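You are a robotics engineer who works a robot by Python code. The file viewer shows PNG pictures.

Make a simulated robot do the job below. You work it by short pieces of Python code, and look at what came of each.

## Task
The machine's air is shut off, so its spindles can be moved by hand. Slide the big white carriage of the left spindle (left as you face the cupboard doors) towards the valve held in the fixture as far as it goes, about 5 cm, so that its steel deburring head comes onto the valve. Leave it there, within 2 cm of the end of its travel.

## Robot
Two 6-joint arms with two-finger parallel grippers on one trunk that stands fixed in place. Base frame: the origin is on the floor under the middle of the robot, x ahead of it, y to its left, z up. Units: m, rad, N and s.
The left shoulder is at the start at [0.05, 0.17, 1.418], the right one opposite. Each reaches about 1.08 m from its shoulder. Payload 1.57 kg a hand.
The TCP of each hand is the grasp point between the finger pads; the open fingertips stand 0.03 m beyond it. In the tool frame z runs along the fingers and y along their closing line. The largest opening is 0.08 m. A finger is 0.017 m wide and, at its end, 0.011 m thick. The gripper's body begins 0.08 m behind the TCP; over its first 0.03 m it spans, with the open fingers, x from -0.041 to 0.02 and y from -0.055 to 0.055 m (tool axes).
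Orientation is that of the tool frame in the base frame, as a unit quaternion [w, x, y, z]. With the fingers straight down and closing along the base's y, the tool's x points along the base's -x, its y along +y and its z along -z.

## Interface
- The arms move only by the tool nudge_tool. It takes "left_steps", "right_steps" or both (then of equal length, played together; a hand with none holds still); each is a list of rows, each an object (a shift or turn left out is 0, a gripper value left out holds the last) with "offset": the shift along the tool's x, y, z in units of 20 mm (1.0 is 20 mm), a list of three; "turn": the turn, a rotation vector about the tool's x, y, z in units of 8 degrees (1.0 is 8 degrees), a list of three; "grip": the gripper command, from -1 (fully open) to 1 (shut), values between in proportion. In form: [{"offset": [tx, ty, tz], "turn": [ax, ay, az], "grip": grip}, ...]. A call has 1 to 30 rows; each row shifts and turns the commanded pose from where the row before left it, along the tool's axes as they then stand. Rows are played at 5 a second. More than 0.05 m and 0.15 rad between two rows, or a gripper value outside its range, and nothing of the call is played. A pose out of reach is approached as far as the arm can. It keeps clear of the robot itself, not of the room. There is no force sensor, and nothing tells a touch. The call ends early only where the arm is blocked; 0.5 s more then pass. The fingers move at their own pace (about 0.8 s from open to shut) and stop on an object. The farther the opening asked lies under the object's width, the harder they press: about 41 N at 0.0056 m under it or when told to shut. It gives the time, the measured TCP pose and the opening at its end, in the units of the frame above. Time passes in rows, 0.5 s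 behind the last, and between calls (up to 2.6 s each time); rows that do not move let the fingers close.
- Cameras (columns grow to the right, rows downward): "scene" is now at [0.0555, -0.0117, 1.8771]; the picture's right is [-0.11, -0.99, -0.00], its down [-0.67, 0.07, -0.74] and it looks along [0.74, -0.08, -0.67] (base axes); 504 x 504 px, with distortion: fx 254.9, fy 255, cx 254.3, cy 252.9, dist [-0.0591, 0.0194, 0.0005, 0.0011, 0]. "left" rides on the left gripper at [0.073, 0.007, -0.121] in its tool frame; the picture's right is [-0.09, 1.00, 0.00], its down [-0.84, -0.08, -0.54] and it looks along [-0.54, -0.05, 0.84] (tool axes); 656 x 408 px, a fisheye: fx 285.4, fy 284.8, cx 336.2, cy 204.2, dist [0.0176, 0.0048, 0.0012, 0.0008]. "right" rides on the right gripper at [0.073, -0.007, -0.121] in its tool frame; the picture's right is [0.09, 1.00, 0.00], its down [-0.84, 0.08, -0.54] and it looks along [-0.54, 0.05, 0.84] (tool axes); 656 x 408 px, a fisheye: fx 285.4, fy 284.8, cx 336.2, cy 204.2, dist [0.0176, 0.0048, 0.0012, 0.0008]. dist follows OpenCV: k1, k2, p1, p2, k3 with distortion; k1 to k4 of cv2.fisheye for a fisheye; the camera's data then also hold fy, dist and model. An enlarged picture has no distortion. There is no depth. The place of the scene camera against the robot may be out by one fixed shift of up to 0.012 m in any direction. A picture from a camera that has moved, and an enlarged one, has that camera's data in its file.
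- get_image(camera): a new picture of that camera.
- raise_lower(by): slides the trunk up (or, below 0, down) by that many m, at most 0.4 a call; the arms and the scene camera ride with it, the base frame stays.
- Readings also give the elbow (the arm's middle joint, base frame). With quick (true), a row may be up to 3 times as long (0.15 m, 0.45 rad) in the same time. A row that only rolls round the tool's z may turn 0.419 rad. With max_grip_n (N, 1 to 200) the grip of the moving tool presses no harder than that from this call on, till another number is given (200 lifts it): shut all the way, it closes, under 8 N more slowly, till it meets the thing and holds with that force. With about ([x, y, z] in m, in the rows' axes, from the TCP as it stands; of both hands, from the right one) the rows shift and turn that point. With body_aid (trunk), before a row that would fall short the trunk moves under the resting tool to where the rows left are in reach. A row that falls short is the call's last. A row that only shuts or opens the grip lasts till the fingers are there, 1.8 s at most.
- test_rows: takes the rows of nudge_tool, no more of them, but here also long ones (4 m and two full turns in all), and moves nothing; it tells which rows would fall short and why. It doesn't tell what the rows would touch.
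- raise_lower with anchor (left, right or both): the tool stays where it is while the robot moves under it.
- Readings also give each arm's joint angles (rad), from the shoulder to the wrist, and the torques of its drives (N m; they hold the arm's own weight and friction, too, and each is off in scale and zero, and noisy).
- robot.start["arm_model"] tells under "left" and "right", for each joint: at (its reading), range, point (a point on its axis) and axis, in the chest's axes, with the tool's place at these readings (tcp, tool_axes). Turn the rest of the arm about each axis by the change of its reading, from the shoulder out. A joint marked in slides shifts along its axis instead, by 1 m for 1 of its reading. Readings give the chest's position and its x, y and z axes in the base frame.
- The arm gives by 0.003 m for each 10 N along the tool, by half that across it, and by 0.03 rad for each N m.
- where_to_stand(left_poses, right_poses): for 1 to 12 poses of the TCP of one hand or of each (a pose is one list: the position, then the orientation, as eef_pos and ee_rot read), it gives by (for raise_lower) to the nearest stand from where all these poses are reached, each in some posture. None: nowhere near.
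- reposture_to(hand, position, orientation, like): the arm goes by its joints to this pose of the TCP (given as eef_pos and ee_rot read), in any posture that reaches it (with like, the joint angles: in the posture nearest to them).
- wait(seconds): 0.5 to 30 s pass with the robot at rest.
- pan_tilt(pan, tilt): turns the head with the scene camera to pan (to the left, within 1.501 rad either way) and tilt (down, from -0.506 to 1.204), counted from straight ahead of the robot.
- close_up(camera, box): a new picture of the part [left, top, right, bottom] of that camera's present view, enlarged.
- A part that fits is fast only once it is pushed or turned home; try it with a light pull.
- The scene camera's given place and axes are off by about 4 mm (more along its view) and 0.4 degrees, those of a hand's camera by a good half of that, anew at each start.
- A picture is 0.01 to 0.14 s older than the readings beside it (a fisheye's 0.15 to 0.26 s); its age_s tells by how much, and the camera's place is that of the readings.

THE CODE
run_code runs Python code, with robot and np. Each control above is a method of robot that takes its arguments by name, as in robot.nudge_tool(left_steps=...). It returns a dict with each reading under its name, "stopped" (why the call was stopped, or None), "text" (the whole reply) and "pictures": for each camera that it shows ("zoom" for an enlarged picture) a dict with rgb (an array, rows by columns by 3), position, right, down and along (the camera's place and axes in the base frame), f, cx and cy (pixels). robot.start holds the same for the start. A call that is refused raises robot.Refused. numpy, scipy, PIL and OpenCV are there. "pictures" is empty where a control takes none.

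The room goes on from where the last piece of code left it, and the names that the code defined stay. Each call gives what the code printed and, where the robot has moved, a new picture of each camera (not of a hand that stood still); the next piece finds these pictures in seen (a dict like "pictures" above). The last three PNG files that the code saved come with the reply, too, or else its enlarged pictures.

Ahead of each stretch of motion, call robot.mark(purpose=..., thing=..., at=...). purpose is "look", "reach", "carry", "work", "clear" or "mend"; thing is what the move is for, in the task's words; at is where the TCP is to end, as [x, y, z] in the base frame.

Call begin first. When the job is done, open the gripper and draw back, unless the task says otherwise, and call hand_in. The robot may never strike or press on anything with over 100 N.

Request:
begin()

```text
The code runs in /workdir/runs/start0.
clock: 0.0
left_eef_pos: [0.771, -0.0156, 1.1966]
left_ee_rot: [0.0, 0.0, 1.0, 0.0]
left_opening: 0.0801
left_joint angles: [-0.25, 0.0, 0.141, 0.201, 0.0, -1.571, 0.25]
left_joint torques: [0.06, 0.02, -0.25, -0.05, -0.03, -0.02, -0.01]
left_elbow: [0.6716, 0.0098, 1.4139]
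right_eef_pos: [0.5596, -0.4564, 1.1962]
right_ee_rot: [-0.001, 0.0, 1.0, 0.0]
right_opening: 0.0799
right_joint angles: [0.513, 0.0, 0.091, 0.091, 0.0, -1.571, -0.513]
right_joint torques: [-0.02, -0.09, -0.15, -0.07, -0.03, -0.01, 0.0]
right_elbow: [0.4704, -0.408, 1.4188]
trunk travel left (down, up): [-0.923, 0.047]
chest position: [0.002, -0.0009, 1.4185]
chest axes: [[1.0, 0.0, -0.0014], [0.0, 1.0, 0.0007], [0.0014, -0.0007, 1.0]]
head pan, tilt: [-0.112, 0.731]
at 0 s; pictures: scene, right, left
```

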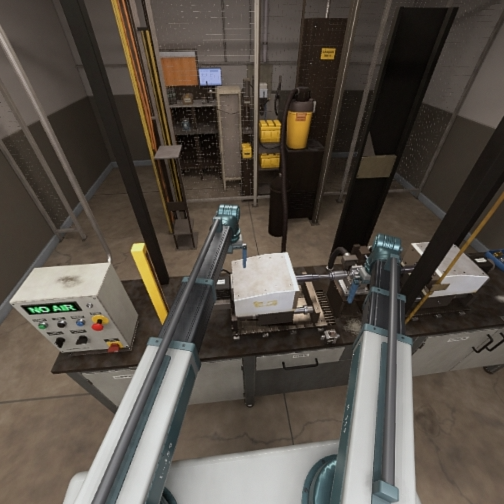

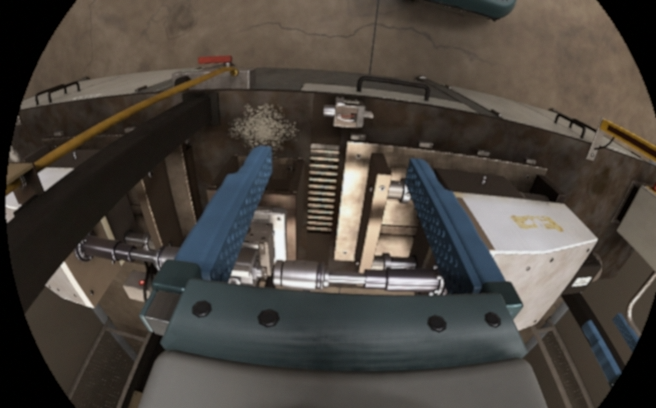

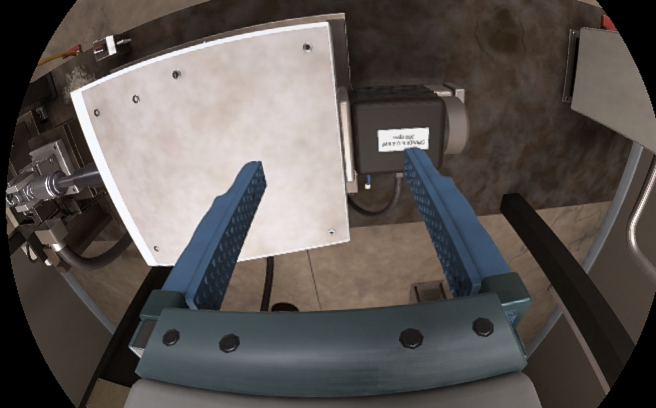

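```python
import numpy as np, cv2, json
from PIL import Image
s=robot.start
print(s.keys())
for k,v in s['pictures'].items():
    print(k,{kk:(vv if kk!='rgb' else vv.shape) for kk,vv in v.items()})
print(s['arm_model'])
z1=robot.close_up('scene',[200,220,380,360])
z2=robot.close_up('scene',[290,240,390,340])
print({kk:(vv if kk!='rgb' else vv.shape) for kk,vv in z1['pictures']['zoom'].items()})
```

```text
dict_keys(['stopped', 'text', 'clock', 'left_eef_pos', 'left_ee_rot', 'left_opening', 'left_joint angles', 'left_joint torques', 'left_elbow', 'right_eef_pos', 'right_ee_rot', 'right_opening', 'right_joint angles', 'right_joint torques', 'right_elbow', 'trunk travel left (down, up)', 'chest position', 'chest axes', 'head pan, tilt', 'pictures', 'arm_model'])
scene {'position': array([ 0.0555, -0.0117,  1.8771]), 'right': array([-1.114e-01, -9.938e-01, -5.000e-04]), 'down': array([-0.6653,  0.075 , -0.7428]), 'along': array([ 0.7382, -0.0824, -0.6695]), 'f': 254.9, 'cx': 254.3, 'cy': 252.9, 'fy': 255.0, 'dist': array([-0.0591,  0.0194,  0.0005,  0.0011,  0.    ]), 'model': 'radial', 'age_s': 0.037, 'rgb': (504, 504, 3)}
right {'position': array([ 0.4872, -0.4622,  1.3194]), 'right': array([-0.0923,  0.9957,  0.0026]), 'down': array([0.837 , 0.0763, 0.5419]), 'along': array([ 0.5393,  0.0522, -0.8405]), 'f': 285.4, 'cx': 336.2, 'cy': 204.2, 'fy': 284.8, 'dist': array([0.0176, 0.0048, 0.0012, 0.0008]), 'model': 'fisheye', 'age_s': 0.204, 'rgb': (408, 656, 3)}
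left {'position': array([ 0.6984, -0.0076,  1.3185]), 'right': array([0.0906, 0.9958, 0.0013]), 'down': array([ 0.8379, -0.077 ,  0.5404]), 'along': array([ 0.5382, -0.0478, -0.8415]), 'f': 285.4, 'cx': 336.2, 'cy': 204.2, 'fy': 284.8, 'dist': array([0.0176, 0.0048, 0.0012, 0.0008]), 'model': 'fisheye', 'age_s': 0.236, 'rgb': (408, 656, 3)}
{'left': {'at': [-0.25028, 0.0, 0.1412, 0.20089, -0.00017, -1.57045, 0.25011], 'range': [[-1.8675, 1.8675], [0.0, 0.0], [0.0, 0.24435], [0.0, 0.24435], [-2.86234, 2.86234], [-2.00713, 2.00713], [-3.00197, 3.00197]], 'point': [[0.0482, 0.1709, -0.1093], [0.048, 0.171, 0.0007], [0.456, 0.0667, 0.0013], [0.67, 0.012, 0.0017], [0.67, 0.012, 0.0017], [0.7669, -0.0127, 0.0018], [0.767, -0.0128, -0.0632]], 'axis': [[-0.0014, 0.0007, 1.0], [0.0, 0.0, 0.0], [0.9689, -0.2476, 0.0015], [0.9689, -0.2476, 0.0015], [-0.9689, 0.2476, -0.0015], [-0.2476, -0.9689, 0.0002], [-0.0018, 0.0007, 1.0]], 'slides': [False, False, True, True, False, False, False], 'tcp': [0.7673, -0.0129, -0.2182], 'tool_axes': [[-1.0, 0.0001, -0.0018], [0.0, 1.0, -0.0007], [0.0018, -0.0007, -1.0]]}, 'right': {'at': [0.5126, 0.00017, 0.09128, 0.09128, 0.00017, -1.57045, -0.51278], 'range': [[-1.8675, 1.8675], [0.0, 0.0], [0.0, 0.24435], [0.0, 0.24435], [-2.86234, 2.86234], [-2.00713, 2.00713], [-3.00197, 3.00197]], 'point': [[0.0482, -0.1691, -0.1091], [0.048, -0.169, 0.0009], [0.3716, -0.3511, 0.0015], [0.4687, -0.4058, 0.0017], [0.4687, -0.4058, 0.0017], [0.5558, -0.4548, 0.0018], [0.5559, -0.4549, -0.0632]], 'axis': [[0.0014, -0.0007, -1.0], [0.0, 0.0, 0.0], [0.8715, -0.4905, 0.0016], [0.8715, -0.4905, 0.0016], [0.8715, -0.4905, 0.0016], [-0.4905, -0.8714, -0.0002], [0.0018, -0.0007, -1.0]], 'slides': [False, False, True, True, False, False, False], 'tcp': [0.5562, -0.455,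 -0.2182], 'tool_axes': [[-1.0, 0.0, -0.0018], [0.0, 1.0, -0.0007], [0.0018, -0.0007, -1.0]]}}
Traceback (most recent call last):
  File "code1", line 9, in <module>
    z1=robot.close_up('scene',[200,220,380,360])
TypeError: Robot.__getattr__.<locals>.call() takes 0 positional arguments but 2 were given
at 0 s; pictures: none, as the robot has not moved
```

```python
z1=robot.close_up(camera='scene',box=[200,220,380,360])
z2=robot.close_up(camera='scene',box=[290,240,390,340])
z3=robot.close_up(camera='scene',box=[200,240,300,340])
print({kk:(vv if kk!='rgb' else vv.shape) for kk,vv in z1['pictures']['zoom'].items()})
```

```text
{'position': array([ 0.0555, -0.0117,  1.8771]), 'right': array([-1.114e-01, -9.938e-01, -5.000e-04]), 'down': array([-0.6653,  0.075 , -0.7428]), 'along': array([ 0.7382, -0.0824, -0.6695]), 'f': 701.1, 'cx': 151.3, 'cy': 147.7, 'age_s': 0.037, 'rgb': (504, 504, 3)}
at 0 s; pictures: 002_zoom.png, 003_zoom.png, 004_zoom.png
```

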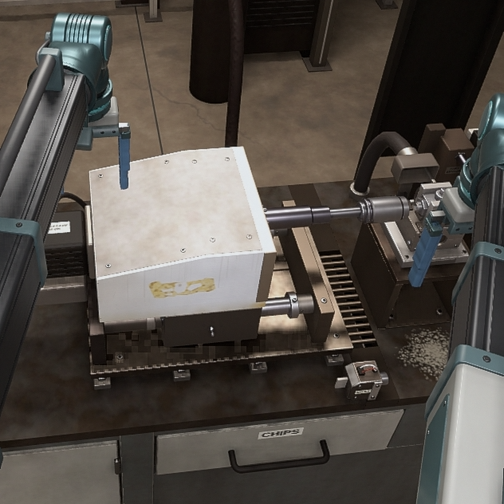

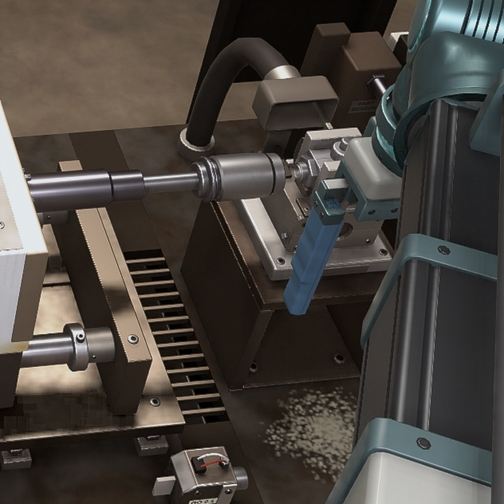

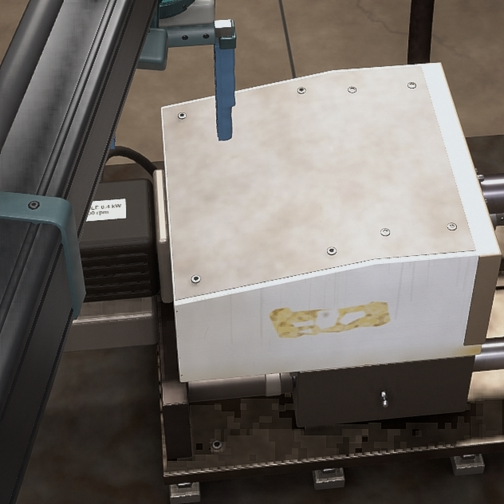

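```python
zl1=robot.close_up(camera='left',box=[240,0,500,260])
zl2=robot.close_up(camera='left',box=[0,0,300,300])
zr1=robot.close_up(camera='right',box=[340,100,640,400])
for z in (zl1,zl2,zr1):
    print({kk:(vv if kk!='rgb' else vv.shape) for kk,vv in z['pictures']['zoom'].items()})
for z in (z2,z3):
    print({kk:(vv if kk!='rgb' else vv.shape) for kk,vv in z['pictures']['zoom'].items()})
```

```text
{'position': array([ 0.6984, -0.0076,  1.3185]), 'right': array([0.0906, 0.9958, 0.0013]), 'down': array([ 0.8379, -0.077 ,  0.5404]), 'along': array([ 0.5382, -0.0478, -0.8415]), 'f': 540.8, 'cx': 228.4, 'cy': 534.8, 'age_s': 0.236, 'rgb': (656, 656, 3)}
{'position': array([ 0.6984, -0.0076,  1.3185]), 'right': array([0.0906, 0.9958, 0.0013]), 'down': array([ 0.8379, -0.077 ,  0.5404]), 'along': array([ 0.5382, -0.0478, -0.8415]), 'f': 152.9, 'cx': 327.8, 'cy': 327.8, 'age_s': 0.236, 'rgb': (656, 656, 3)}
{'position': array([ 0.4872, -0.4622,  1.3194]), 'right': array([-0.0923,  0.9957,  0.0026]), 'down': array([0.837 , 0.0763, 0.5419]), 'along': array([ 0.5393,  0.0522, -0.8405]), 'f': 236.8, 'cx': 147.9, 'cy': 147.9, 'age_s': 0.204, 'rgb': (656, 656, 3)}
{'position': array([ 0.0555, -0.0117,  1.8771]), 'right': array([-1.114e-01, -9.938e-01, -5.000e-04]), 'down': array([-0.6653,  0.075 , -0.7428]), 'along': array([ 0.7382, -0.0824, -0.6695]), 'f': 1252.0, 'cx': -175.5, 'cy': 66.1, 'age_s': 0.037, 'rgb': (504, 504, 3)}
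{'position': array([ 0.0555, -0.0117,  1.8771]), 'right': array([-1.114e-01, -9.938e-01, -5.000e-04]), 'down': array([-0.6653,  0.075 , -0.7428]), 'along': array([ 0.7382, -0.0824, -0.6695]), 'f': 1273.0, 'cx': 273.9, 'cy': 64.9, 'age_s': 0.037, 'rgb': (504, 504, 3)}
at 0 s; pictures: 005_zoom.png, 006_zoom.png, 007_zoom.png
```

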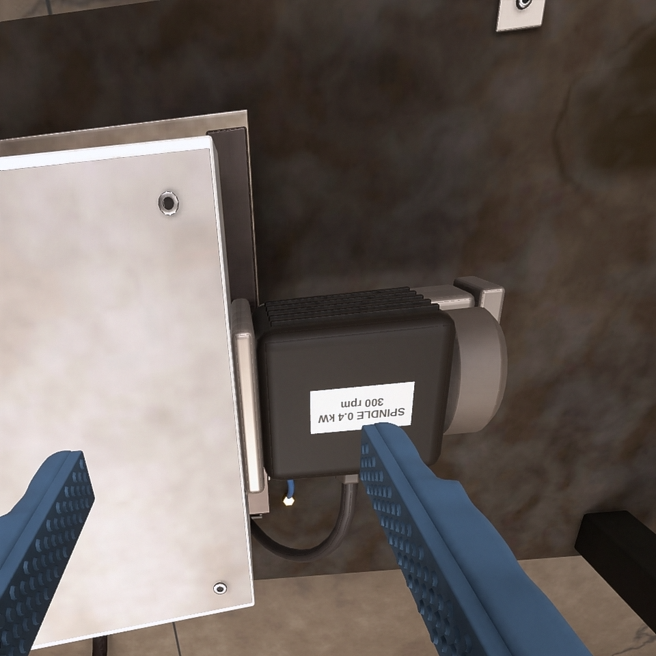

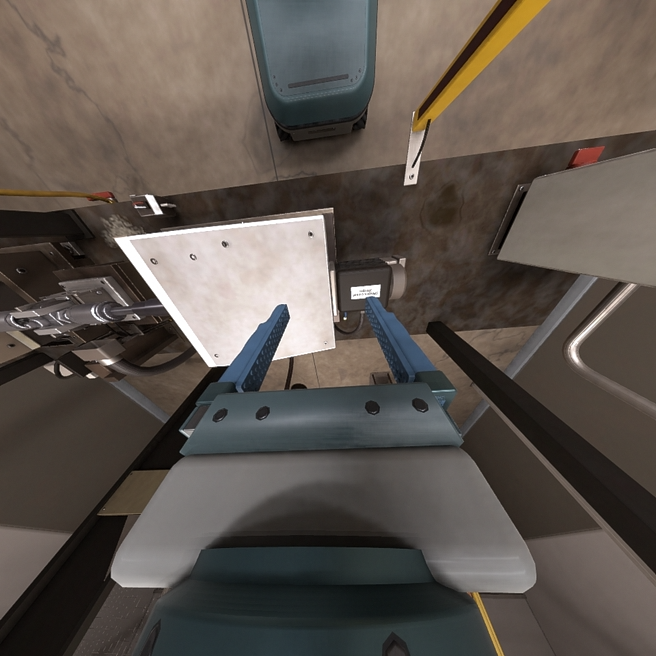

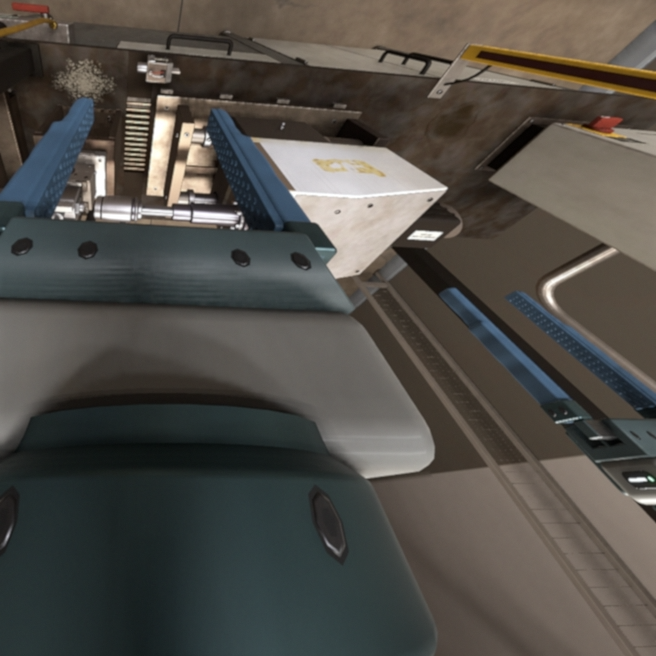

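```python
def ray(p,u,v):
    if p.get('model')=='fisheye':
        K=np.array([[p['f'],0,p['cx']],[0,p['fy'],p['cy']],[0,0,1.]])
        x,y=cv2.fisheye.undistortPoints(np.array([[[u,v]]],float),K,np.array(p['dist'],float))[0,0]
    elif p.get('model')=='radial':
        K=np.array([[p['f'],0,p['cx']],[0,p['fy'],p['cy']],[0,0,1.]])
        x,y=cv2.undistortPoints(np.array([[[u,v]]],float),K,np.array(p['dist'],float))[0,0]
    else:
        x,y=(u-p['cx'])/p['f'],(v-p['cy'])/p['f']
    d=x*np.array(p['right'])+y*np.array(p['down'])+np.array(p['along'])
    return np.array(p['position']),d/np.linalg.norm(d)
def tri(*rs):
    A=np.zeros((3,3));b=np.zeros(3)
    for o,d in rs:
        M=np.eye(3)-np.outer(d,d);A+=M;b+=M@o
    X=np.linalg.solve(A,b)
    return X,[float(np.linalg.norm(np.cross(X-o,d))) for o,d in rs]
def onz(r,z):
    o,d=r;return o+d*(z-o[2])/d[2]
def proj(p,X):
    X=np.array(X,float)-p['position'];c=np.array([X@p['right'],X@p['down'],X@p['along']])
    if p.get('model')=='fisheye':
        K=np.array([[p['f'],0,p['cx']],[0,p['fy'],p['cy']],[0,0,1.]])
        return cv2.fisheye.projectPoints(c.reshape(1,1,3),np.zeros(3),np.zeros(3),K,np.array(p['dist'],float))[0].ravel()
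    if p.get('model')=='radial':
        K=np.array([[p['f'],0,p['cx']],[0,p['fy'],p['cy']],[0,0,1.]])
        return cv2.projectPoints(c.reshape(1,1,3),np.zeros(3),np.zeros(3),K,np.array(p['dist'],float))[0].ravel()
    return np.array([p['cx']+p['f']*c[0]/c[2],p['cy']+p['f']*c[1]/c[2]])
Z1,Z2,Z3=[z['pictures']['zoom'] for z in (z1,z2,z3)]
L1,L2,R1=[z['pictures']['zoom'] for z in (zl1,zl2,zr1)]
L0=s['pictures']['left'];R0=s['pictures']['right'];S0=s['pictures']['scene']
np.set_printoptions(precision=4,suppress=True)
pts={
'screw near-left':[(Z3,196,279),(L1,168.5,202.5)],
'screw far-left':[(Z3,182,116),(L1,220,588.5)],
'screw n2':[(Z3,331.5,251),(L0,177,75),(R1,370,205)],
'screw n3':[(Z3,385,232.5),(L0,136,99),(R1,338,211)],
'screw n4':[(Z3,452,227),(L0,97,113)],
'screw f4':[(Z3,412,85.5),(L0,156,248)],
'corner near-left':[(Z3,174,300),(L1,212,136),(R1,447,187)],
'corner far-left':[(Z3,161.5,106),(L1,254,605)],
'corner near-right':[(Z3,499,254),(L0,71,92)],
'label corner near right':[(Z3,126,218),(L1,310,390)],
'label corner far right':[(Z3,125.5,199),(L1,311,434)],
}
P={}
for k,v in pts.items():
    X,e=tri(*[ray(*a) for a in v]);P[k]=X;print(k,X,np.round(e,4))
```

```text
screw near-left [ 0.7007 -0.026   1.0687] [0.0052 0.0052]
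screw far-left [ 0.8964 -0.0255  1.0631] [0.0054 0.0054]
screw n2 [ 0.7007 -0.1352  1.0908] [0.006  0.0064 0.0016]
screw n3 [ 0.7103 -0.1797  1.0969] [0.0062 0.0066 0.0021]
screw n4 [ 0.7094 -0.2311  1.1014] [0.0059 0.0059]
screw f4 [ 0.8688 -0.2266  1.1076] [0.004 0.004]
corner near-left [ 0.6817 -0.0072  1.0638] [0.0055 0.0048 0.0023]
corner far-left [ 0.9279 -0.0069  1.0455] [0.0046 0.0046]
corner near-right [ 0.6799 -0.2625  1.0988] [0.0058 0.0058]
label corner near right [0.7897 0.0304 1.0458] [0.004 0.004]
label corner far right [0.8156 0.0309 1.0415] [0.0036 0.0036]
at 0 s; pictures: none, as the robot has not moved
```

```python
from scipy.spatial.transform import Rotation as Rot
def Rq(q): return Rot.from_quat([q[1],q[2],q[3],q[0]]).as_matrix()
pl,Rl=np.array(s['left_eef_pos']),Rq(s['left_ee_rot'])
pr,Rr=np.array(s['right_eef_pos']),Rq(s['right_ee_rot'])
for y in (-0.04,-0.0455,-0.051):
    print('L',y,proj(Z3,pl+Rl@[0,y,0.03]))
for y in (0.04,0.0455,0.051):
    print('R',y,proj(Z2,pr+Rr@[0,y,0.03]))
for y in (-0.04,0.04):
  for x in (-0.0085,0.0085):
    print('Lcam',x,y,proj(L1,pl+Rl@[x,y,0.03]))
a=robot.close_up(camera='scene',box=[215,275,275,335])
b=robot.close_up(camera='scene',box=[280,290,340,350])
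c=robot.close_up(camera='scene',box=[315,250,375,310])
Z4,Z5,Z6=[z['pictures']['zoom'] for z in (a,b,c)]
```

```text
L -0.04 [228.7614 126.1123]
L -0.0455 [235.685  125.5638]
L -0.051 [242.6024 125.0158]
R 0.04 [316.5574 296.7418]
R 0.0455 [309.0422 297.4468]
R 0.051 [301.5193 298.1524]
Lcam -0.0085 -0.04 [101.8936 502.3175]
Lcam 0.0085 -0.04 [ 89.8025 453.7167]
Lcam -0.0085 0.04 [352.5583 481.9839]
Lcam 0.0085 0.04 [354.4429 431.0702]
at 0 s; pictures: 008_zoom.png, 009_zoom.png, 010_zoom.png
```

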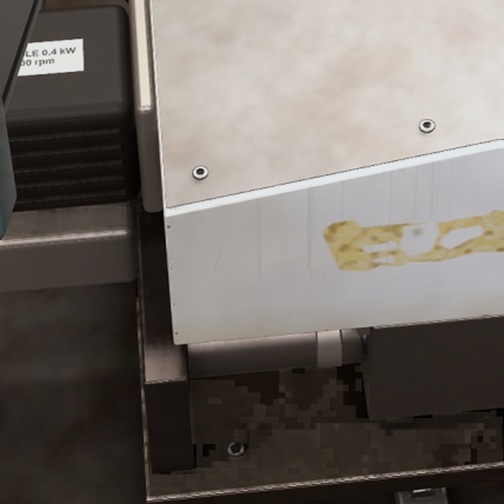

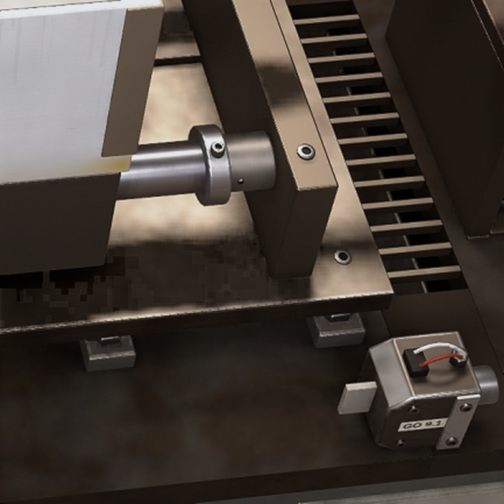

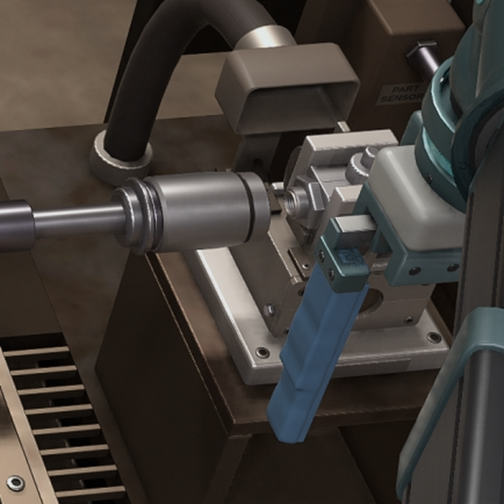

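```python
from scipy.optimize import least_squares
def camof(p):
    return 'S' if abs(p['position'][0]-0.0555)<1e-3 else ('L' if abs(p['position'][0]-0.6984)<1e-3 else 'R')
def adj(p,x):
    i={'S':0,'L':6,'R':12}[camof(p)]
    q=dict(p);Rm=Rot.from_rotvec(x[i+3:i+6]).as_matrix()
    q['position']=p['position']+x[i:i+3]
    for k in('right','down','along'):q[k]=Rm@p[k]
    return q
obs={k:v for k,v in pts.items() if k not in('corner far-left',)}
obs['screw near-left']=obs['screw near-left']+[(Z4,200,172.5)]
obs['screw n2']=obs['screw n2']+[(Z4,427,126)]
known=[(Z3,225,138,pl+Rl@[0,-0.044,0.03]),(Z2,296,311,pr+Rr@[0,0.044,0.03]),(Z6,288,438,pr+Rr@[0,0.044,0.03])]
names=list(obs)
def res(x):
    r=[]
    for j,k in enumerate(names):
        X=x[18+3*j:21+3*j]
        for p,u,v in obs[k]:
            q=adj(p,x); sc=1.5 if camof(p)!='S' else 1.5
            r+=list((proj(q,X)-[u,v])/sc)
    for p,u,v,X in known: r+=list((proj(adj(p,x),X)-[u,v])/4)
    r+=list(x[0:3]/0.008)+list(x[3:6]/0.005)
    for i in(6,12): r+=list(x[i:i+3]/0.002)+list(x[i+3:i+6]/0.003)
    return np.array(r)
x0=np.concatenate([np.zeros(18)]+[P[k] for k in names])
sol=least_squares(res,x0);xs=sol.x
print(xs[:18].reshape(6,3),np.abs(sol.fun).max())
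for j,k in enumerate(names):print(k,xs[18+3*j:21+3*j])
def T(*a): return tri(*[ray(adj(p,xs),u,v) for p,u,v in a])
def rr(p,u,v): return ray(adj(p,xs),u,v)
def onx(r,x):
    o,d=r;return o+d*(x-o[0])/d[0]
def ony(r,y):
    o,d=r;return o+d*(y-o[1])/d[1]
print('far-left',T(*pts['corner far-left']))
xn=xs[18+3*names.index('corner near-left')]
print('cover bottom near-left',onx(rr(Z4,174,344),xn),'top',onx(rr(Z4,165,209),xn))
print('cover bottom near-right',onx(rr(Z5,130,170),xn))
print('flange near top',T((Z4,148,108),(L1,241,330)))
print('end block near top left',T((Z4,145,381),(L1,246,128)))
print('base plate corner',T((Z4,147,497),(L1,246,111)))
print('screw plate right',T((Z5,306,152),(R0,382,183)))
```

```text
[[ 0.0018 -0.0068  0.0067]
 [-0.0067  0.0004  0.0041]
 [ 0.0003  0.0001 -0.0005]
 [-0.0001 -0.0004 -0.0007]
 [ 0.0023 -0.0001  0.0027]
 [ 0.0029 -0.0023 -0.0018]] 1.4639360095557095
screw near-left [ 0.7015 -0.0304  1.075 ]
screw far-left [ 0.8928 -0.0297  1.0714]
screw n2 [ 0.7021 -0.1392  1.0956]
screw n3 [ 0.7119 -0.1834  1.1015]
screw n4 [ 0.7132 -0.2387  1.1002]
screw f4 [ 0.8799 -0.2375  1.1012]
corner near-left [ 0.6826 -0.0119  1.072 ]
corner near-right [ 0.6832 -0.2703  1.0982]
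label corner near right [0.7844 0.0245 1.0606]
label corner far right [0.8077 0.0249 1.0589]
far-left (array([ 0.9049, -0.0112,  1.074 ]), [0.00015018932799785236, 0.0001501893279978515])
cover bottom near-left [ 0.6826 -0.0118  0.9629] top [ 0.6826 -0.0124  1.0735]
cover bottom near-right [ 0.6826 -0.2711  0.9658]
flange near top (array([ 0.7528, -0.0067,  1.0649]), [0.00024993979311957443, 0.0002499397931195727])
end block near top left (array([0.6724, 0.0046, 0.9477]), [0.0004995404547422933, 0.0004995404547422989])
base plate corner (array([0.6573, 0.0084, 0.8626]), [0.00026438636083832886, 0.0002643863608383351])
screw plate right (array([ 0.6905, -0.3722,  0.9496]), [0.004043907718663645, 0.00404390771866374])
at 0 s; pictures: none, as the robot has not moved
```

```python
a=robot.close_up(camera='right',box=[290,80,470,260])
b=robot.close_up(camera='right',box=[200,170,380,350])
c=robot.close_up(camera='scene',box=[100,200,260,360])
R2,R3,Z7=[z['pictures']['zoom'] for z in (a,b,c)]
```

```text
at 0 s; pictures: 011_zoom.png, 012_zoom.png, 013_zoom.png
```

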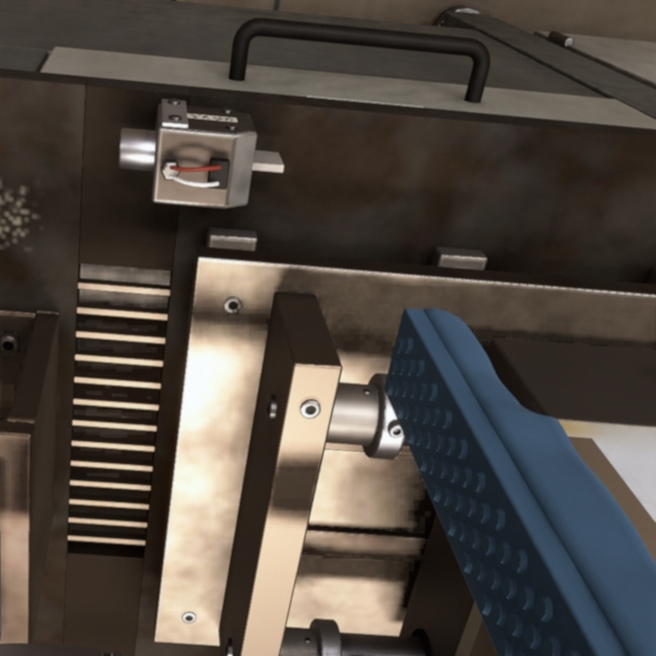

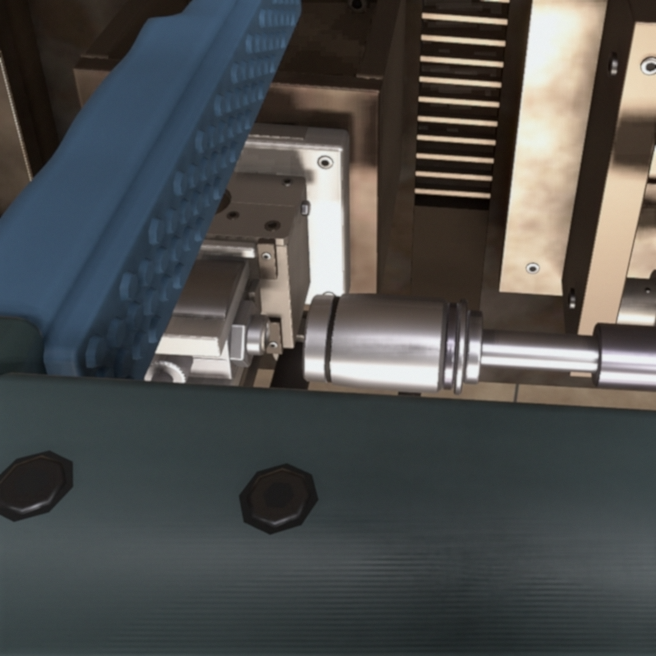

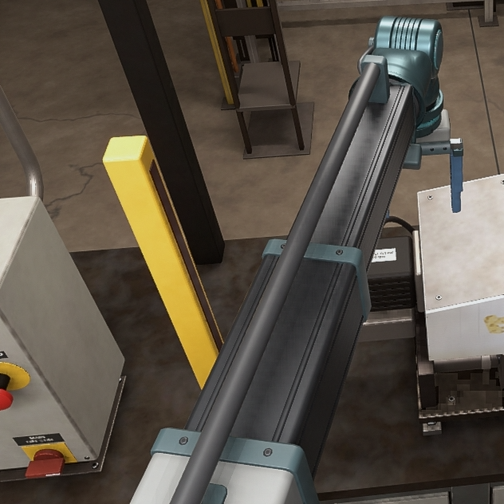

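```python
obs['plate screw']=[(Z5,306,152),(R2,310,409)]
obs['base screw']=[(Z5,343,257),(R2,233,305)]
obs['collar screw']=[(Z5,217,149),(R2,396,431)]
obs['fixture screw']=[(Z6,262,352),(R3,325,162)]
obs['base corner']=[(Z5,392,293),(R2,198,258)]
obs['corner far-left']=pts['corner far-left']
names=list(obs)
x0=np.concatenate([xs[:18]]+[T(*obs[k])[0] for k in names])
sol=least_squares(res,x0);xs=sol.x
print(xs[:18].reshape(6,3),np.abs(sol.fun).max())
Q={k:xs[18+3*j:21+3*j] for j,k in enumerate(names)}
for k in Q:print(k,Q[k])
xr=Q['collar screw'][0]
print('rod: block end',onx(rr(Z5,118,185),xr),'collar left face',onx(rr(Z5,196,168),xr+0.0),onx(rr(Z5,190,150),xr+0.01), 'collar right',onx(rr(Z5,228,168),xr))
print('block front right top',onx(rr(Z5,120,177),0.6826),'bottom',onx(rr(Z5,106,262),0.6826))
print('far rod (right cam) collar',onz(rr(R2,338,640),0.93),'block',onz(rr(R2,418,645),0.93))
print('head end',T((Z6,268,205),(R3,304,340)))
print('valve end',T((Z6,292,203),(R3,265,335)))
print('gauge top',T((Z5,415,357),(R2,218,172)))
print('yellow post base (left cam)',onz(rr(L2,411,176),0.84),onz(rr(L2,420,125),0.84))
print('yellow post top', onx(rr(Z7,125,150),0.57))
print('yellow post top', onx(rr(Z7,125,150),0.54))
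print('table under right',onz(rr(R0,300,92),0.84),onz(rr(R0,215,95),0.84),onz(rr(R0,185,100),0.84),onz(rr(R0,235,70),0.84))
d=np.array([0.715,0.035,1.196])-pl
print(robot.test_rows(left_steps=[{'offset':list(Rl.T@d/0.02)},{'offset':[0,0,0.03/0.02]},{'offset':[0,0,0.12/0.02]}])['text'])
print(robot.where_to_stand(left_poses=[[0.715,0.02,1.04,0,0,1,0],[0.715,-0.05,1.04,0,0,1,0]])['text'])
```

```text
[[ 0.0023 -0.0078  0.0061]
 [-0.0052  0.0001  0.0038]
 [ 0.0004  0.     -0.0006]
 [-0.0001 -0.0005 -0.0009]
 [ 0.0021 -0.0006  0.0032]
 [ 0.0022 -0.0022 -0.0013]] 1.6090590703377743
screw near-left [ 0.7017 -0.0304  1.0752]
screw far-left [ 0.8922 -0.0298  1.0723]
screw n2 [ 0.7023 -0.1392  1.0956]
screw n3 [ 0.7121 -0.1834  1.1014]
screw n4 [ 0.7132 -0.2387  1.1001]
screw f4 [ 0.8799 -0.2375  1.1012]
corner near-left [ 0.6828 -0.0119  1.072 ]
corner near-right [ 0.6832 -0.2702  1.0982]
label corner near right [0.7843 0.0244 1.0611]
label corner far right [0.8076 0.0248 1.0595]
plate screw [ 0.6955 -0.3717  0.9493]
base screw [ 0.6825 -0.4038  0.8644]
collar screw [ 0.7068 -0.3267  0.9434]
fixture screw [ 0.7507 -0.5251  0.9717]
base corner [ 0.6594 -0.4252  0.8609]
corner far-left [ 0.9041 -0.0113  1.0751]
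rod: block end [ 0.7068 -0.2753  0.9174] collar left face [ 0.7068 -0.3175  0.9268] [ 0.7168 -0.3163  0.9296] collar right [ 0.7068 -0.3357  0.9241]
block front right top [ 0.6826 -0.266   0.9605] bottom [ 0.6826 -0.2671  0.8812]
far rod (right cam) collar [ 0.8583 -0.3227  0.93  ] block [ 0.8582 -0.275   0.93  ]
head end (array([ 0.7873, -0.5218,  1.0523]), [0.0005615472058083581, 0.0005615472058083478])
valve end (array([ 0.7952, -0.5409,  1.0435]), [0.0005080303852649453, 0.0005080303852648618])
gauge top (array([ 0.612 , -0.4208,  0.8729]), [0.0013781468947173458, 0.0013781468947172977])
yellow post base (left cam) [0.6145 0.1904 0.84  ] [0.5402 0.1934 0.84  ]
yellow post top [0.57   0.2207 1.4645]
yellow post top [0.54   0.2066 1.489 ]
table under right [ 0.5821 -0.5131  0.84  ] [ 0.591  -0.6653  0.84  ] [ 0.5993 -0.7269  0.84  ] [ 0.5467 -0.6266  0.84  ]
left hand would fall short: row 2, 3 (row 2: the arm can't take that pose from this posture; short by 0.031 m and 0.0 rad; the last pose is in reach with the trunk moved by -0.15 m; with body_aid the robot looks for a place from which the rows are in reach)
by: None
at 0 s; pictures: scene
```

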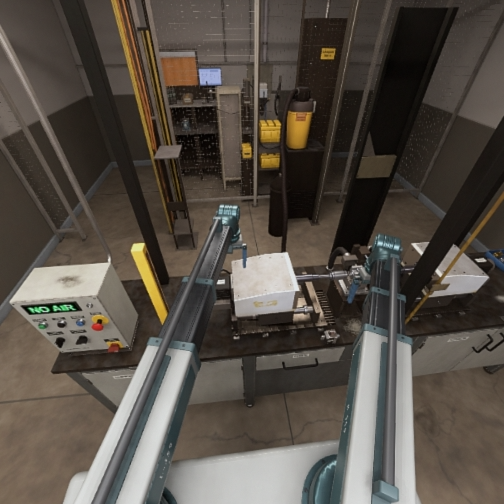

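```python
def show(r):
    print(r['text'])
goal=np.array([0.715,0.024,1.056])
robot.mark(purpose='reach',thing='big white carriage of the left spindle',at=[float(v) for v in goal])
d=np.array([goal[0]-pl[0],goal[1]-pl[1],0.0])
w=np.array([0.12,0.24,0.28,0.24,0.12])
rows=[{'offset':[float(v) for v in Rl.T@d*k/0.02],'grip':1} for k in w]
r1=robot.nudge_tool(left_steps=rows);show(r1)
ok=r1['stopped'] is None and np.linalg.norm(np.array(r1['left_eef_pos'])[:2]-goal[:2])<0.004
if ok:
    r2=robot.raise_lower(by=float(goal[2]-r1['left_eef_pos'][2]));show(r2)
```

```text
clock: 1.4
left_eef_pos: [0.714, 0.0261, 1.1975]
left_ee_rot: [0.0, 0.0, 1.0, 0.001]
left_opening: 0.0
left_joint angles: [-0.213, 0.0, 0.11, 0.169, -0.002, -1.573, 0.213]
left_joint torques: [0.16, 0.02, 0.49, 0.54, -0.06, -0.11, -0.02]
left_elbow: [0.6128, 0.0491, 1.418]
right_eef_pos: [0.5598, -0.456, 1.1964]
right_ee_rot: [-0.001, 0.0, 1.0, 0.001]
right_opening: 0.0799
right_joint angles: [0.511, 0.0, 0.093, 0.093, 0.0, -1.573, -0.511]
right_joint torques: [-0.07, -0.1, 0.09, 0.16, -0.01, 0.0, -0.01]
right_elbow: [0.4704, -0.408, 1.4188]
left joints allow a turn about the tool's z of: [3.142, -2.793]
trunk travel left (down, up): [-0.923, 0.047]
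chest position: [0.0017, -0.0008, 1.4185]
chest axes: [[1.0, -0.0001, -0.0012], [0.0001, 1.0, 0.0006], [0.0012, -0.0006, 1.0]]
head pan, tilt: [-0.112, 0.731]
clock: 3.5
left_eef_pos: [0.7137, 0.0253, 1.055]
left_ee_rot: [-0.001, 0.0, 1.0, 0.001]
left_opening: 0.0
left_joint angles: [-0.215, 0.0, 0.11, 0.169, -0.002, -1.573, 0.215]
left_joint torques: [-0.12, 0.01, -0.41, -0.18, -0.01, -0.03, -0.01]
left_elbow: [0.617, 0.0456, 1.2778]
right_eef_pos: [0.561, -0.4572, 1.0552]
right_ee_rot: [-0.001, 0.0, 1.0, 0.001]
right_opening: 0.0799
right_joint angles: [0.511, 0.0, 0.091, 0.091, 0.0, -1.573, -0.511]
right_joint torques: [-0.29, -0.08, 0.11, 0.17, -0.01, -0.02, 0.02]
right_elbow: [0.4688, -0.4066, 1.275]
trunk travel left (down, up): [-0.782, 0.188]
chest position: [0.0014, -0.0008, 1.2763]
chest axes: [[1.0, 0.0, -0.0012], [0.0, 1.0, 0.0006], [0.0012, -0.0006, 1.0]]
head pan, tilt: [-0.112, 0.731]
at 4 s; pictures: scene, right, left
```

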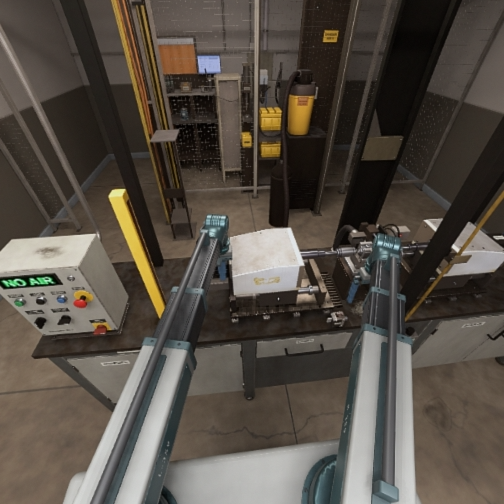

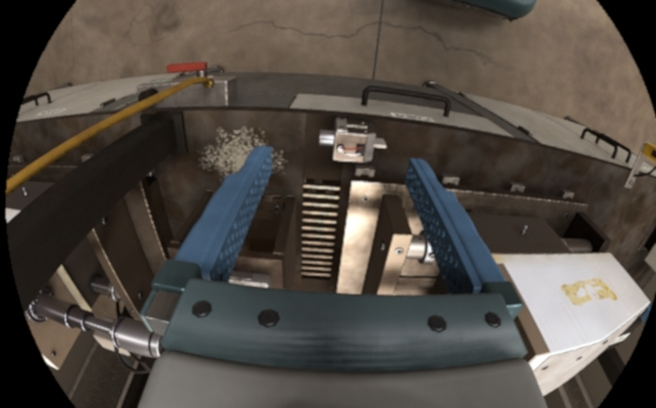

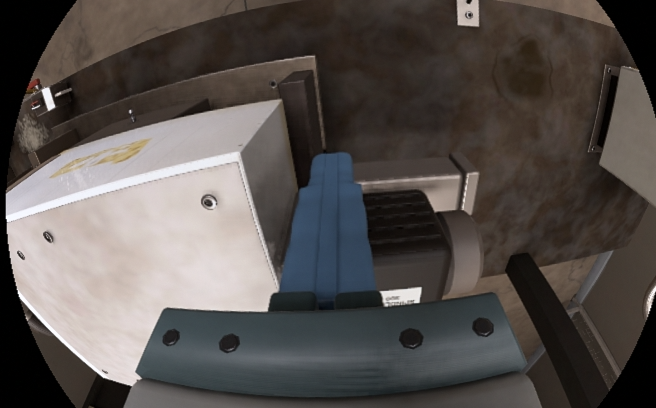

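```python
L3=seen['left'];S3=seen['scene'];R4=seen['right']
p2,Rl2=np.array(r2['left_eef_pos']),Rq(r2['left_ee_rot'])
def adjc(p,c,x=None):
    x=xs if x is None else x
    i={'S':0,'L':6,'R':12}[c]
    q=dict(p);Rm=Rot.from_rotvec(x[i+3:i+6]).as_matrix()
    q['position']=p['position']+x[i:i+3]
    for k in('right','down','along'):q[k]=Rm@p[k]
    return q
L3a=adjc(L3,'L')
print('screw',tri(ray(L3a,209,201),rr(L1,168.5,202.5)))
print('corner',tri(ray(L3a,240,152),rr(L1,212,136)))
for u,v in [(312,158),(351,158),(309,183),(353,182),(300,189),(361,186),(293,220),(367,220),(288,245),(371,245),(281,290),(376,290)]:
    print((u,v),onx(ray(L3a,u,v),p2[0]-0.0085)-p2)
a=robot.close_up(camera='left',box=[180,80,440,340])
b=robot.close_up(camera='scene',box=[200,215,300,315])
c=robot.close_up(camera='scene',box=[280,230,380,330])
L4,Z8,Z9=[z['pictures']['zoom'] for z in (a,b,c)]
```

```text
screw (array([ 0.7015, -0.0311,  1.0721]), [0.0003453343203653848, 0.0003453343203653448])
corner (array([ 0.6821, -0.012 ,  1.0671]), [0.0002313303170474073, 0.0002313303170474142])
(312, 158) [-0.0085 -0.0129 -0.028 ]
(351, 158) [-0.0085  0.0088 -0.0233]
(309, 183) [-0.0085 -0.0122  0.0017]
(353, 182) [-0.0085  0.0084  0.0043]
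(300, 189) [-0.0085 -0.0159  0.0068]
(361, 186) [-0.0085  0.0117  0.0086]
(293, 220) [-0.0085 -0.0161  0.0309]
(367, 220) [-0.0085  0.012   0.0345]
(288, 245) [-0.0085 -0.0161  0.0456]
(371, 245) [-0.0085  0.012   0.0486]
(281, 290) [-0.0085 -0.0156  0.0659]
(376, 290) [-0.0085  0.0116  0.0679]
at 4 s; pictures: 020_zoom.png, 021_zoom.png, 022_zoom.png
```

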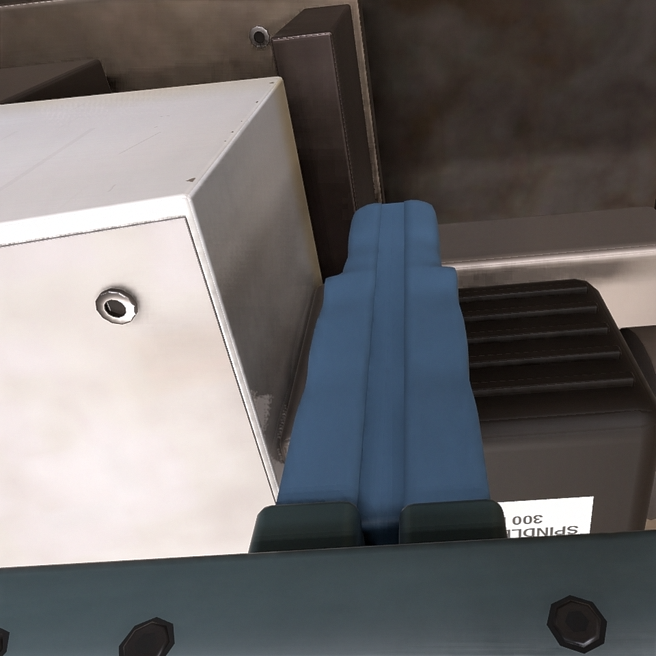

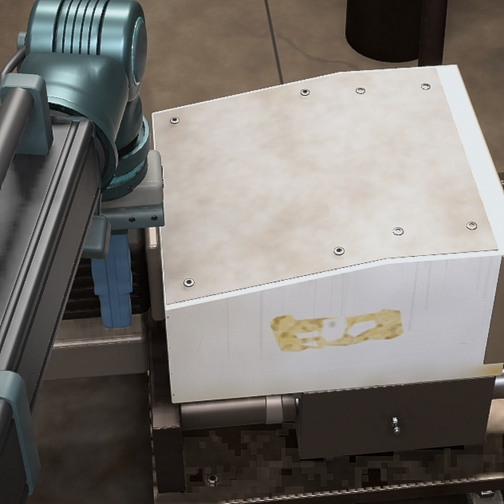

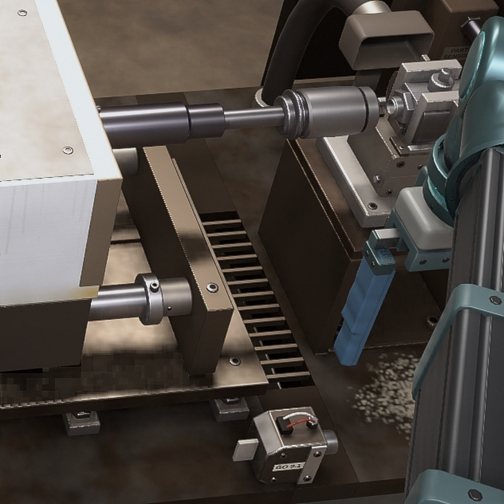

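```python
robot.mark(purpose='work',thing='big white carriage of the left spindle',at=[0.715,-0.046,1.056])
steps=[0.008,0.008,0.006,0.005,0.006,0.007,0.007,0.006,0.005,0.003]
print(sum(steps))
r3=robot.nudge_tool(left_steps=[{'offset':[0,-k/0.02,0]} for k in steps]);show(r3)
a=robot.close_up(camera='left',box=[180,80,440,340])
b=robot.close_up(camera='scene',box=[200,215,300,315])
c=robot.close_up(camera='scene',box=[280,230,380,330])
L5,Z10,Z11=[z['pictures']['zoom'] for z in (a,b,c)]
```

```text
0.061
clock: 5.8
left_eef_pos: [0.7153, -0.025, 1.0549]
left_ee_rot: [-0.002, -0.001, 1.0, 0.003]
left_opening: 0.0
left_joint angles: [-0.29, 0.0, 0.117, 0.175, -0.005, -1.574, 0.293]
left_joint torques: [-13.08, 0.01, 4.86, 5.24, 4.03, 1.24, 0.06]
left_elbow: [0.6184, 0.0012, 1.2758]
right_eef_pos: [0.5592, -0.454, 1.0562]
right_ee_rot: [-0.001, 0.0, 1.0, 0.0]
right_opening: 0.0799
right_joint angles: [0.513, 0.0, 0.091, 0.091, 0.0, -1.573, -0.513]
right_joint torques: [-0.17, -0.06, -0.23, -0.23, -0.02, -0.01, 0.0]
right_elbow: [0.4688, -0.4066, 1.275]
left joints allow a turn about the tool's z of: [3.316, -2.618]
trunk travel left (down, up): [-0.782, 0.188]
chest position: [0.0015, 0.0021, 1.2756]
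chest axes: [[1.0, 0.0002, -0.0013], [-0.0002, 1.0, -0.0014], [0.0013, 0.0014, 1.0]]
head pan, tilt: [-0.112, 0.731]
at 6 s; pictures: scene, left, 024_zoom.png, 025_zoom.png, 026_zoom.png
```

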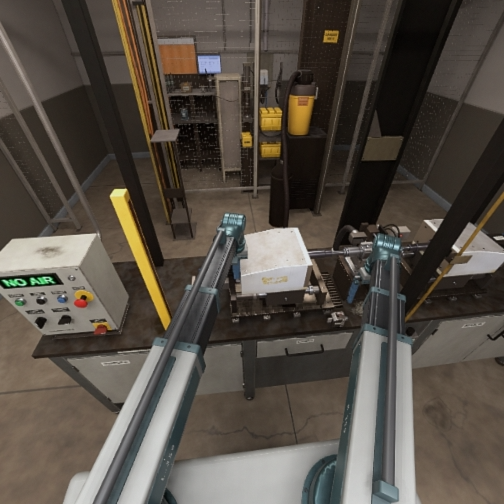

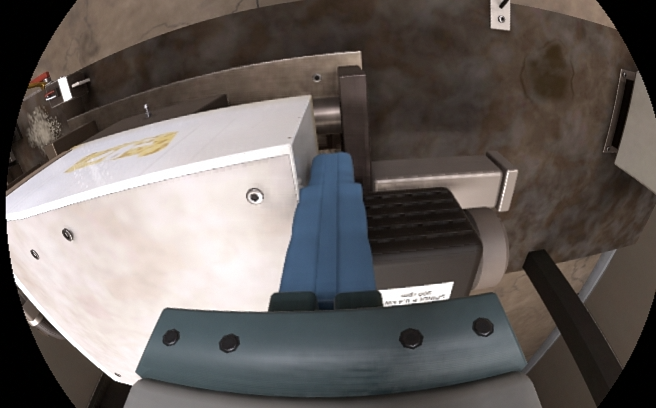

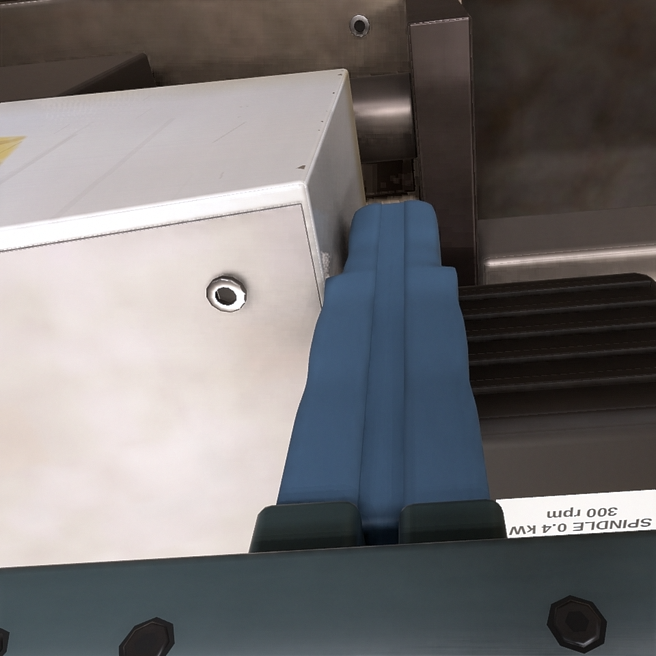

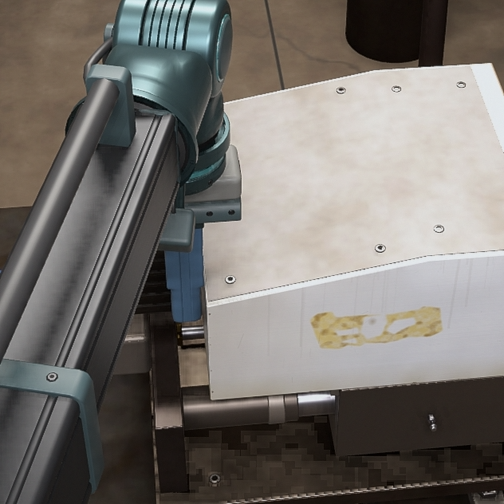

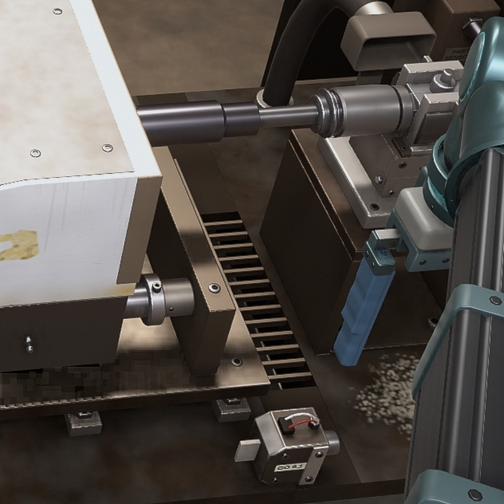

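```python
zs=Q['screw near-left'][2]
def sS(p,u,v): return ray(adjc(p,'S'),u,v)
print('screw before',onz(sS(Z8,189,282.5),zs),'now',onz(sS(Z10,230,279.5),zs))
print('fixed screw before',onz(sS(Z8,212,481),0.864),'now',onz(sS(Z10,214.5,479),0.864))
print('left cam before',onz(ray(adjc(L4,'L'),116,306),1.072),'now',onz(ray(adjc(L5,'L'),226,293),1.072))
c=robot.close_up(camera='scene',box=[290,270,335,315]);Z12=c['pictures']['zoom']
c=robot.close_up(camera='scene',box=[335,230,380,275]);Z13=c['pictures']['zoom']
c=robot.close_up(camera='right',box=[370,180,520,330]);R5=c['pictures']['zoom']
```

```text
screw before [ 0.7008 -0.0304  1.0752] now [ 0.7009 -0.0579  1.0752]
fixed screw before [ 0.6778 -0.0395  0.864 ] now [ 0.6796 -0.0399  0.864 ]
left cam before [ 0.7019 -0.0317  1.072 ] now [ 0.702  -0.0585  1.072 ]
at 6 s; pictures: 028_zoom.png, 029_zoom.png, 030_zoom.png
```

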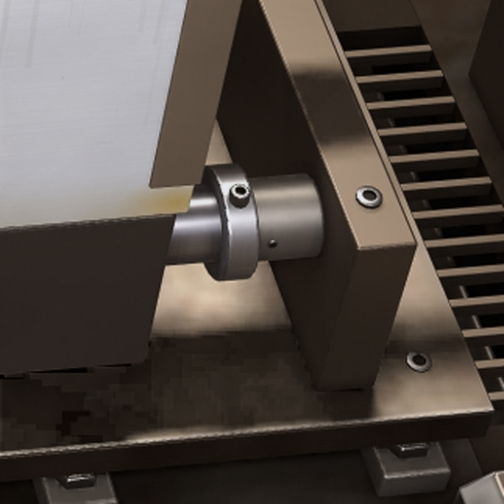

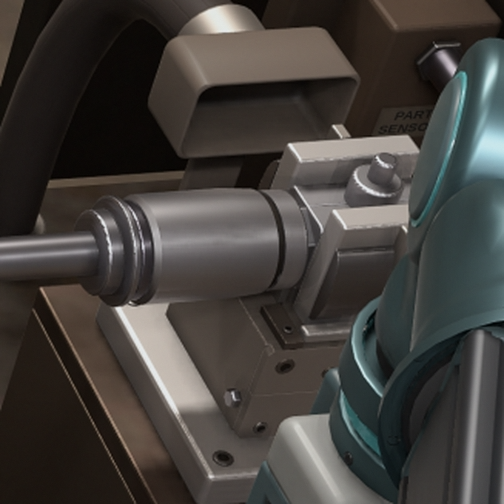

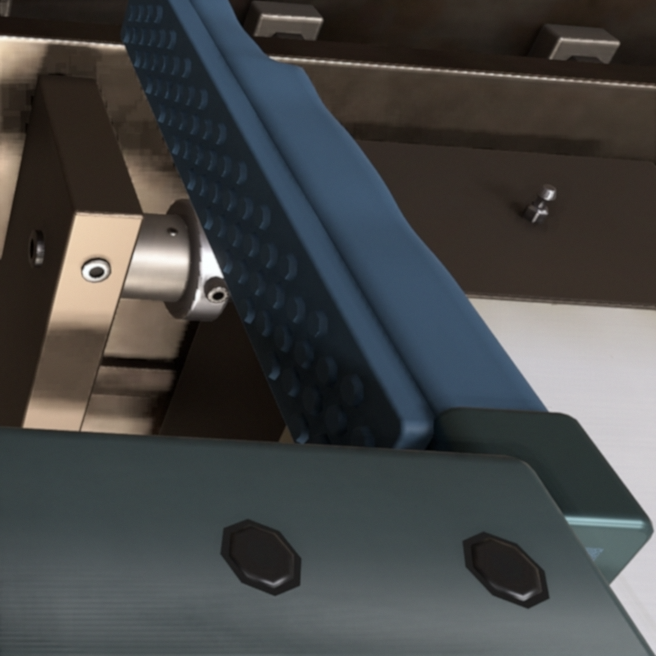

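```python
robot.mark(purpose='work',thing='big white carriage of the left spindle',at=[0.715,-0.050,1.056])
steps=[0.004,0.006,0.006,0.005,0.004,0.002,0.002]
r4=robot.nudge_tool(left_steps=[{'offset':[0,-k/0.02,0]} for k in steps]);show(r4)
b=robot.close_up(camera='scene',box=[200,215,300,315]);Z14=b['pictures']['zoom']
c=robot.close_up(camera='scene',box=[290,270,335,315]);Z15=c['pictures']['zoom']
c=robot.close_up(camera='scene',box=[335,230,380,275]);Z16=c['pictures']['zoom']
```

```text
clock: 7.6
left_eef_pos: [0.7151, -0.0441, 1.0549]
left_ee_rot: [-0.002, -0.002, 1.0, 0.004]
left_opening: 0.0
left_joint angles: [-0.321, 0.0, 0.12, 0.178, -0.01, -1.576, 0.326]
left_joint torques: [-27.04, 0.02, 13.13, 14.08, 8.31, 3.07, 0.17]
left_elbow: [0.6203, -0.0179, 1.277]
right_eef_pos: [0.5597, -0.4522, 1.0567]
right_ee_rot: [-0.001, 0.0, 1.0, -0.001]
right_opening: 0.0799
right_joint angles: [0.513, 0.0, 0.093, 0.093, 0.0, -1.573, -0.513]
right_joint torques: [-0.06, -0.08, -0.3, -0.27, -0.02, -0.01, -0.01]
right_elbow: [0.4688, -0.4066, 1.275]
left joints allow a turn about the tool's z of: [3.316, -2.618]
trunk travel left (down, up): [-0.782, 0.188]
chest position: [0.0022, 0.0041, 1.2751]
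chest axes: [[1.0, 0.0004, -0.0015], [-0.0004, 1.0, -0.0036], [0.0015, 0.0036, 1.0]]
head pan, tilt: [-0.112, 0.731]
at 8 s; pictures: scene, left, 032_zoom.png, 033_zoom.png, 034_zoom.png
```

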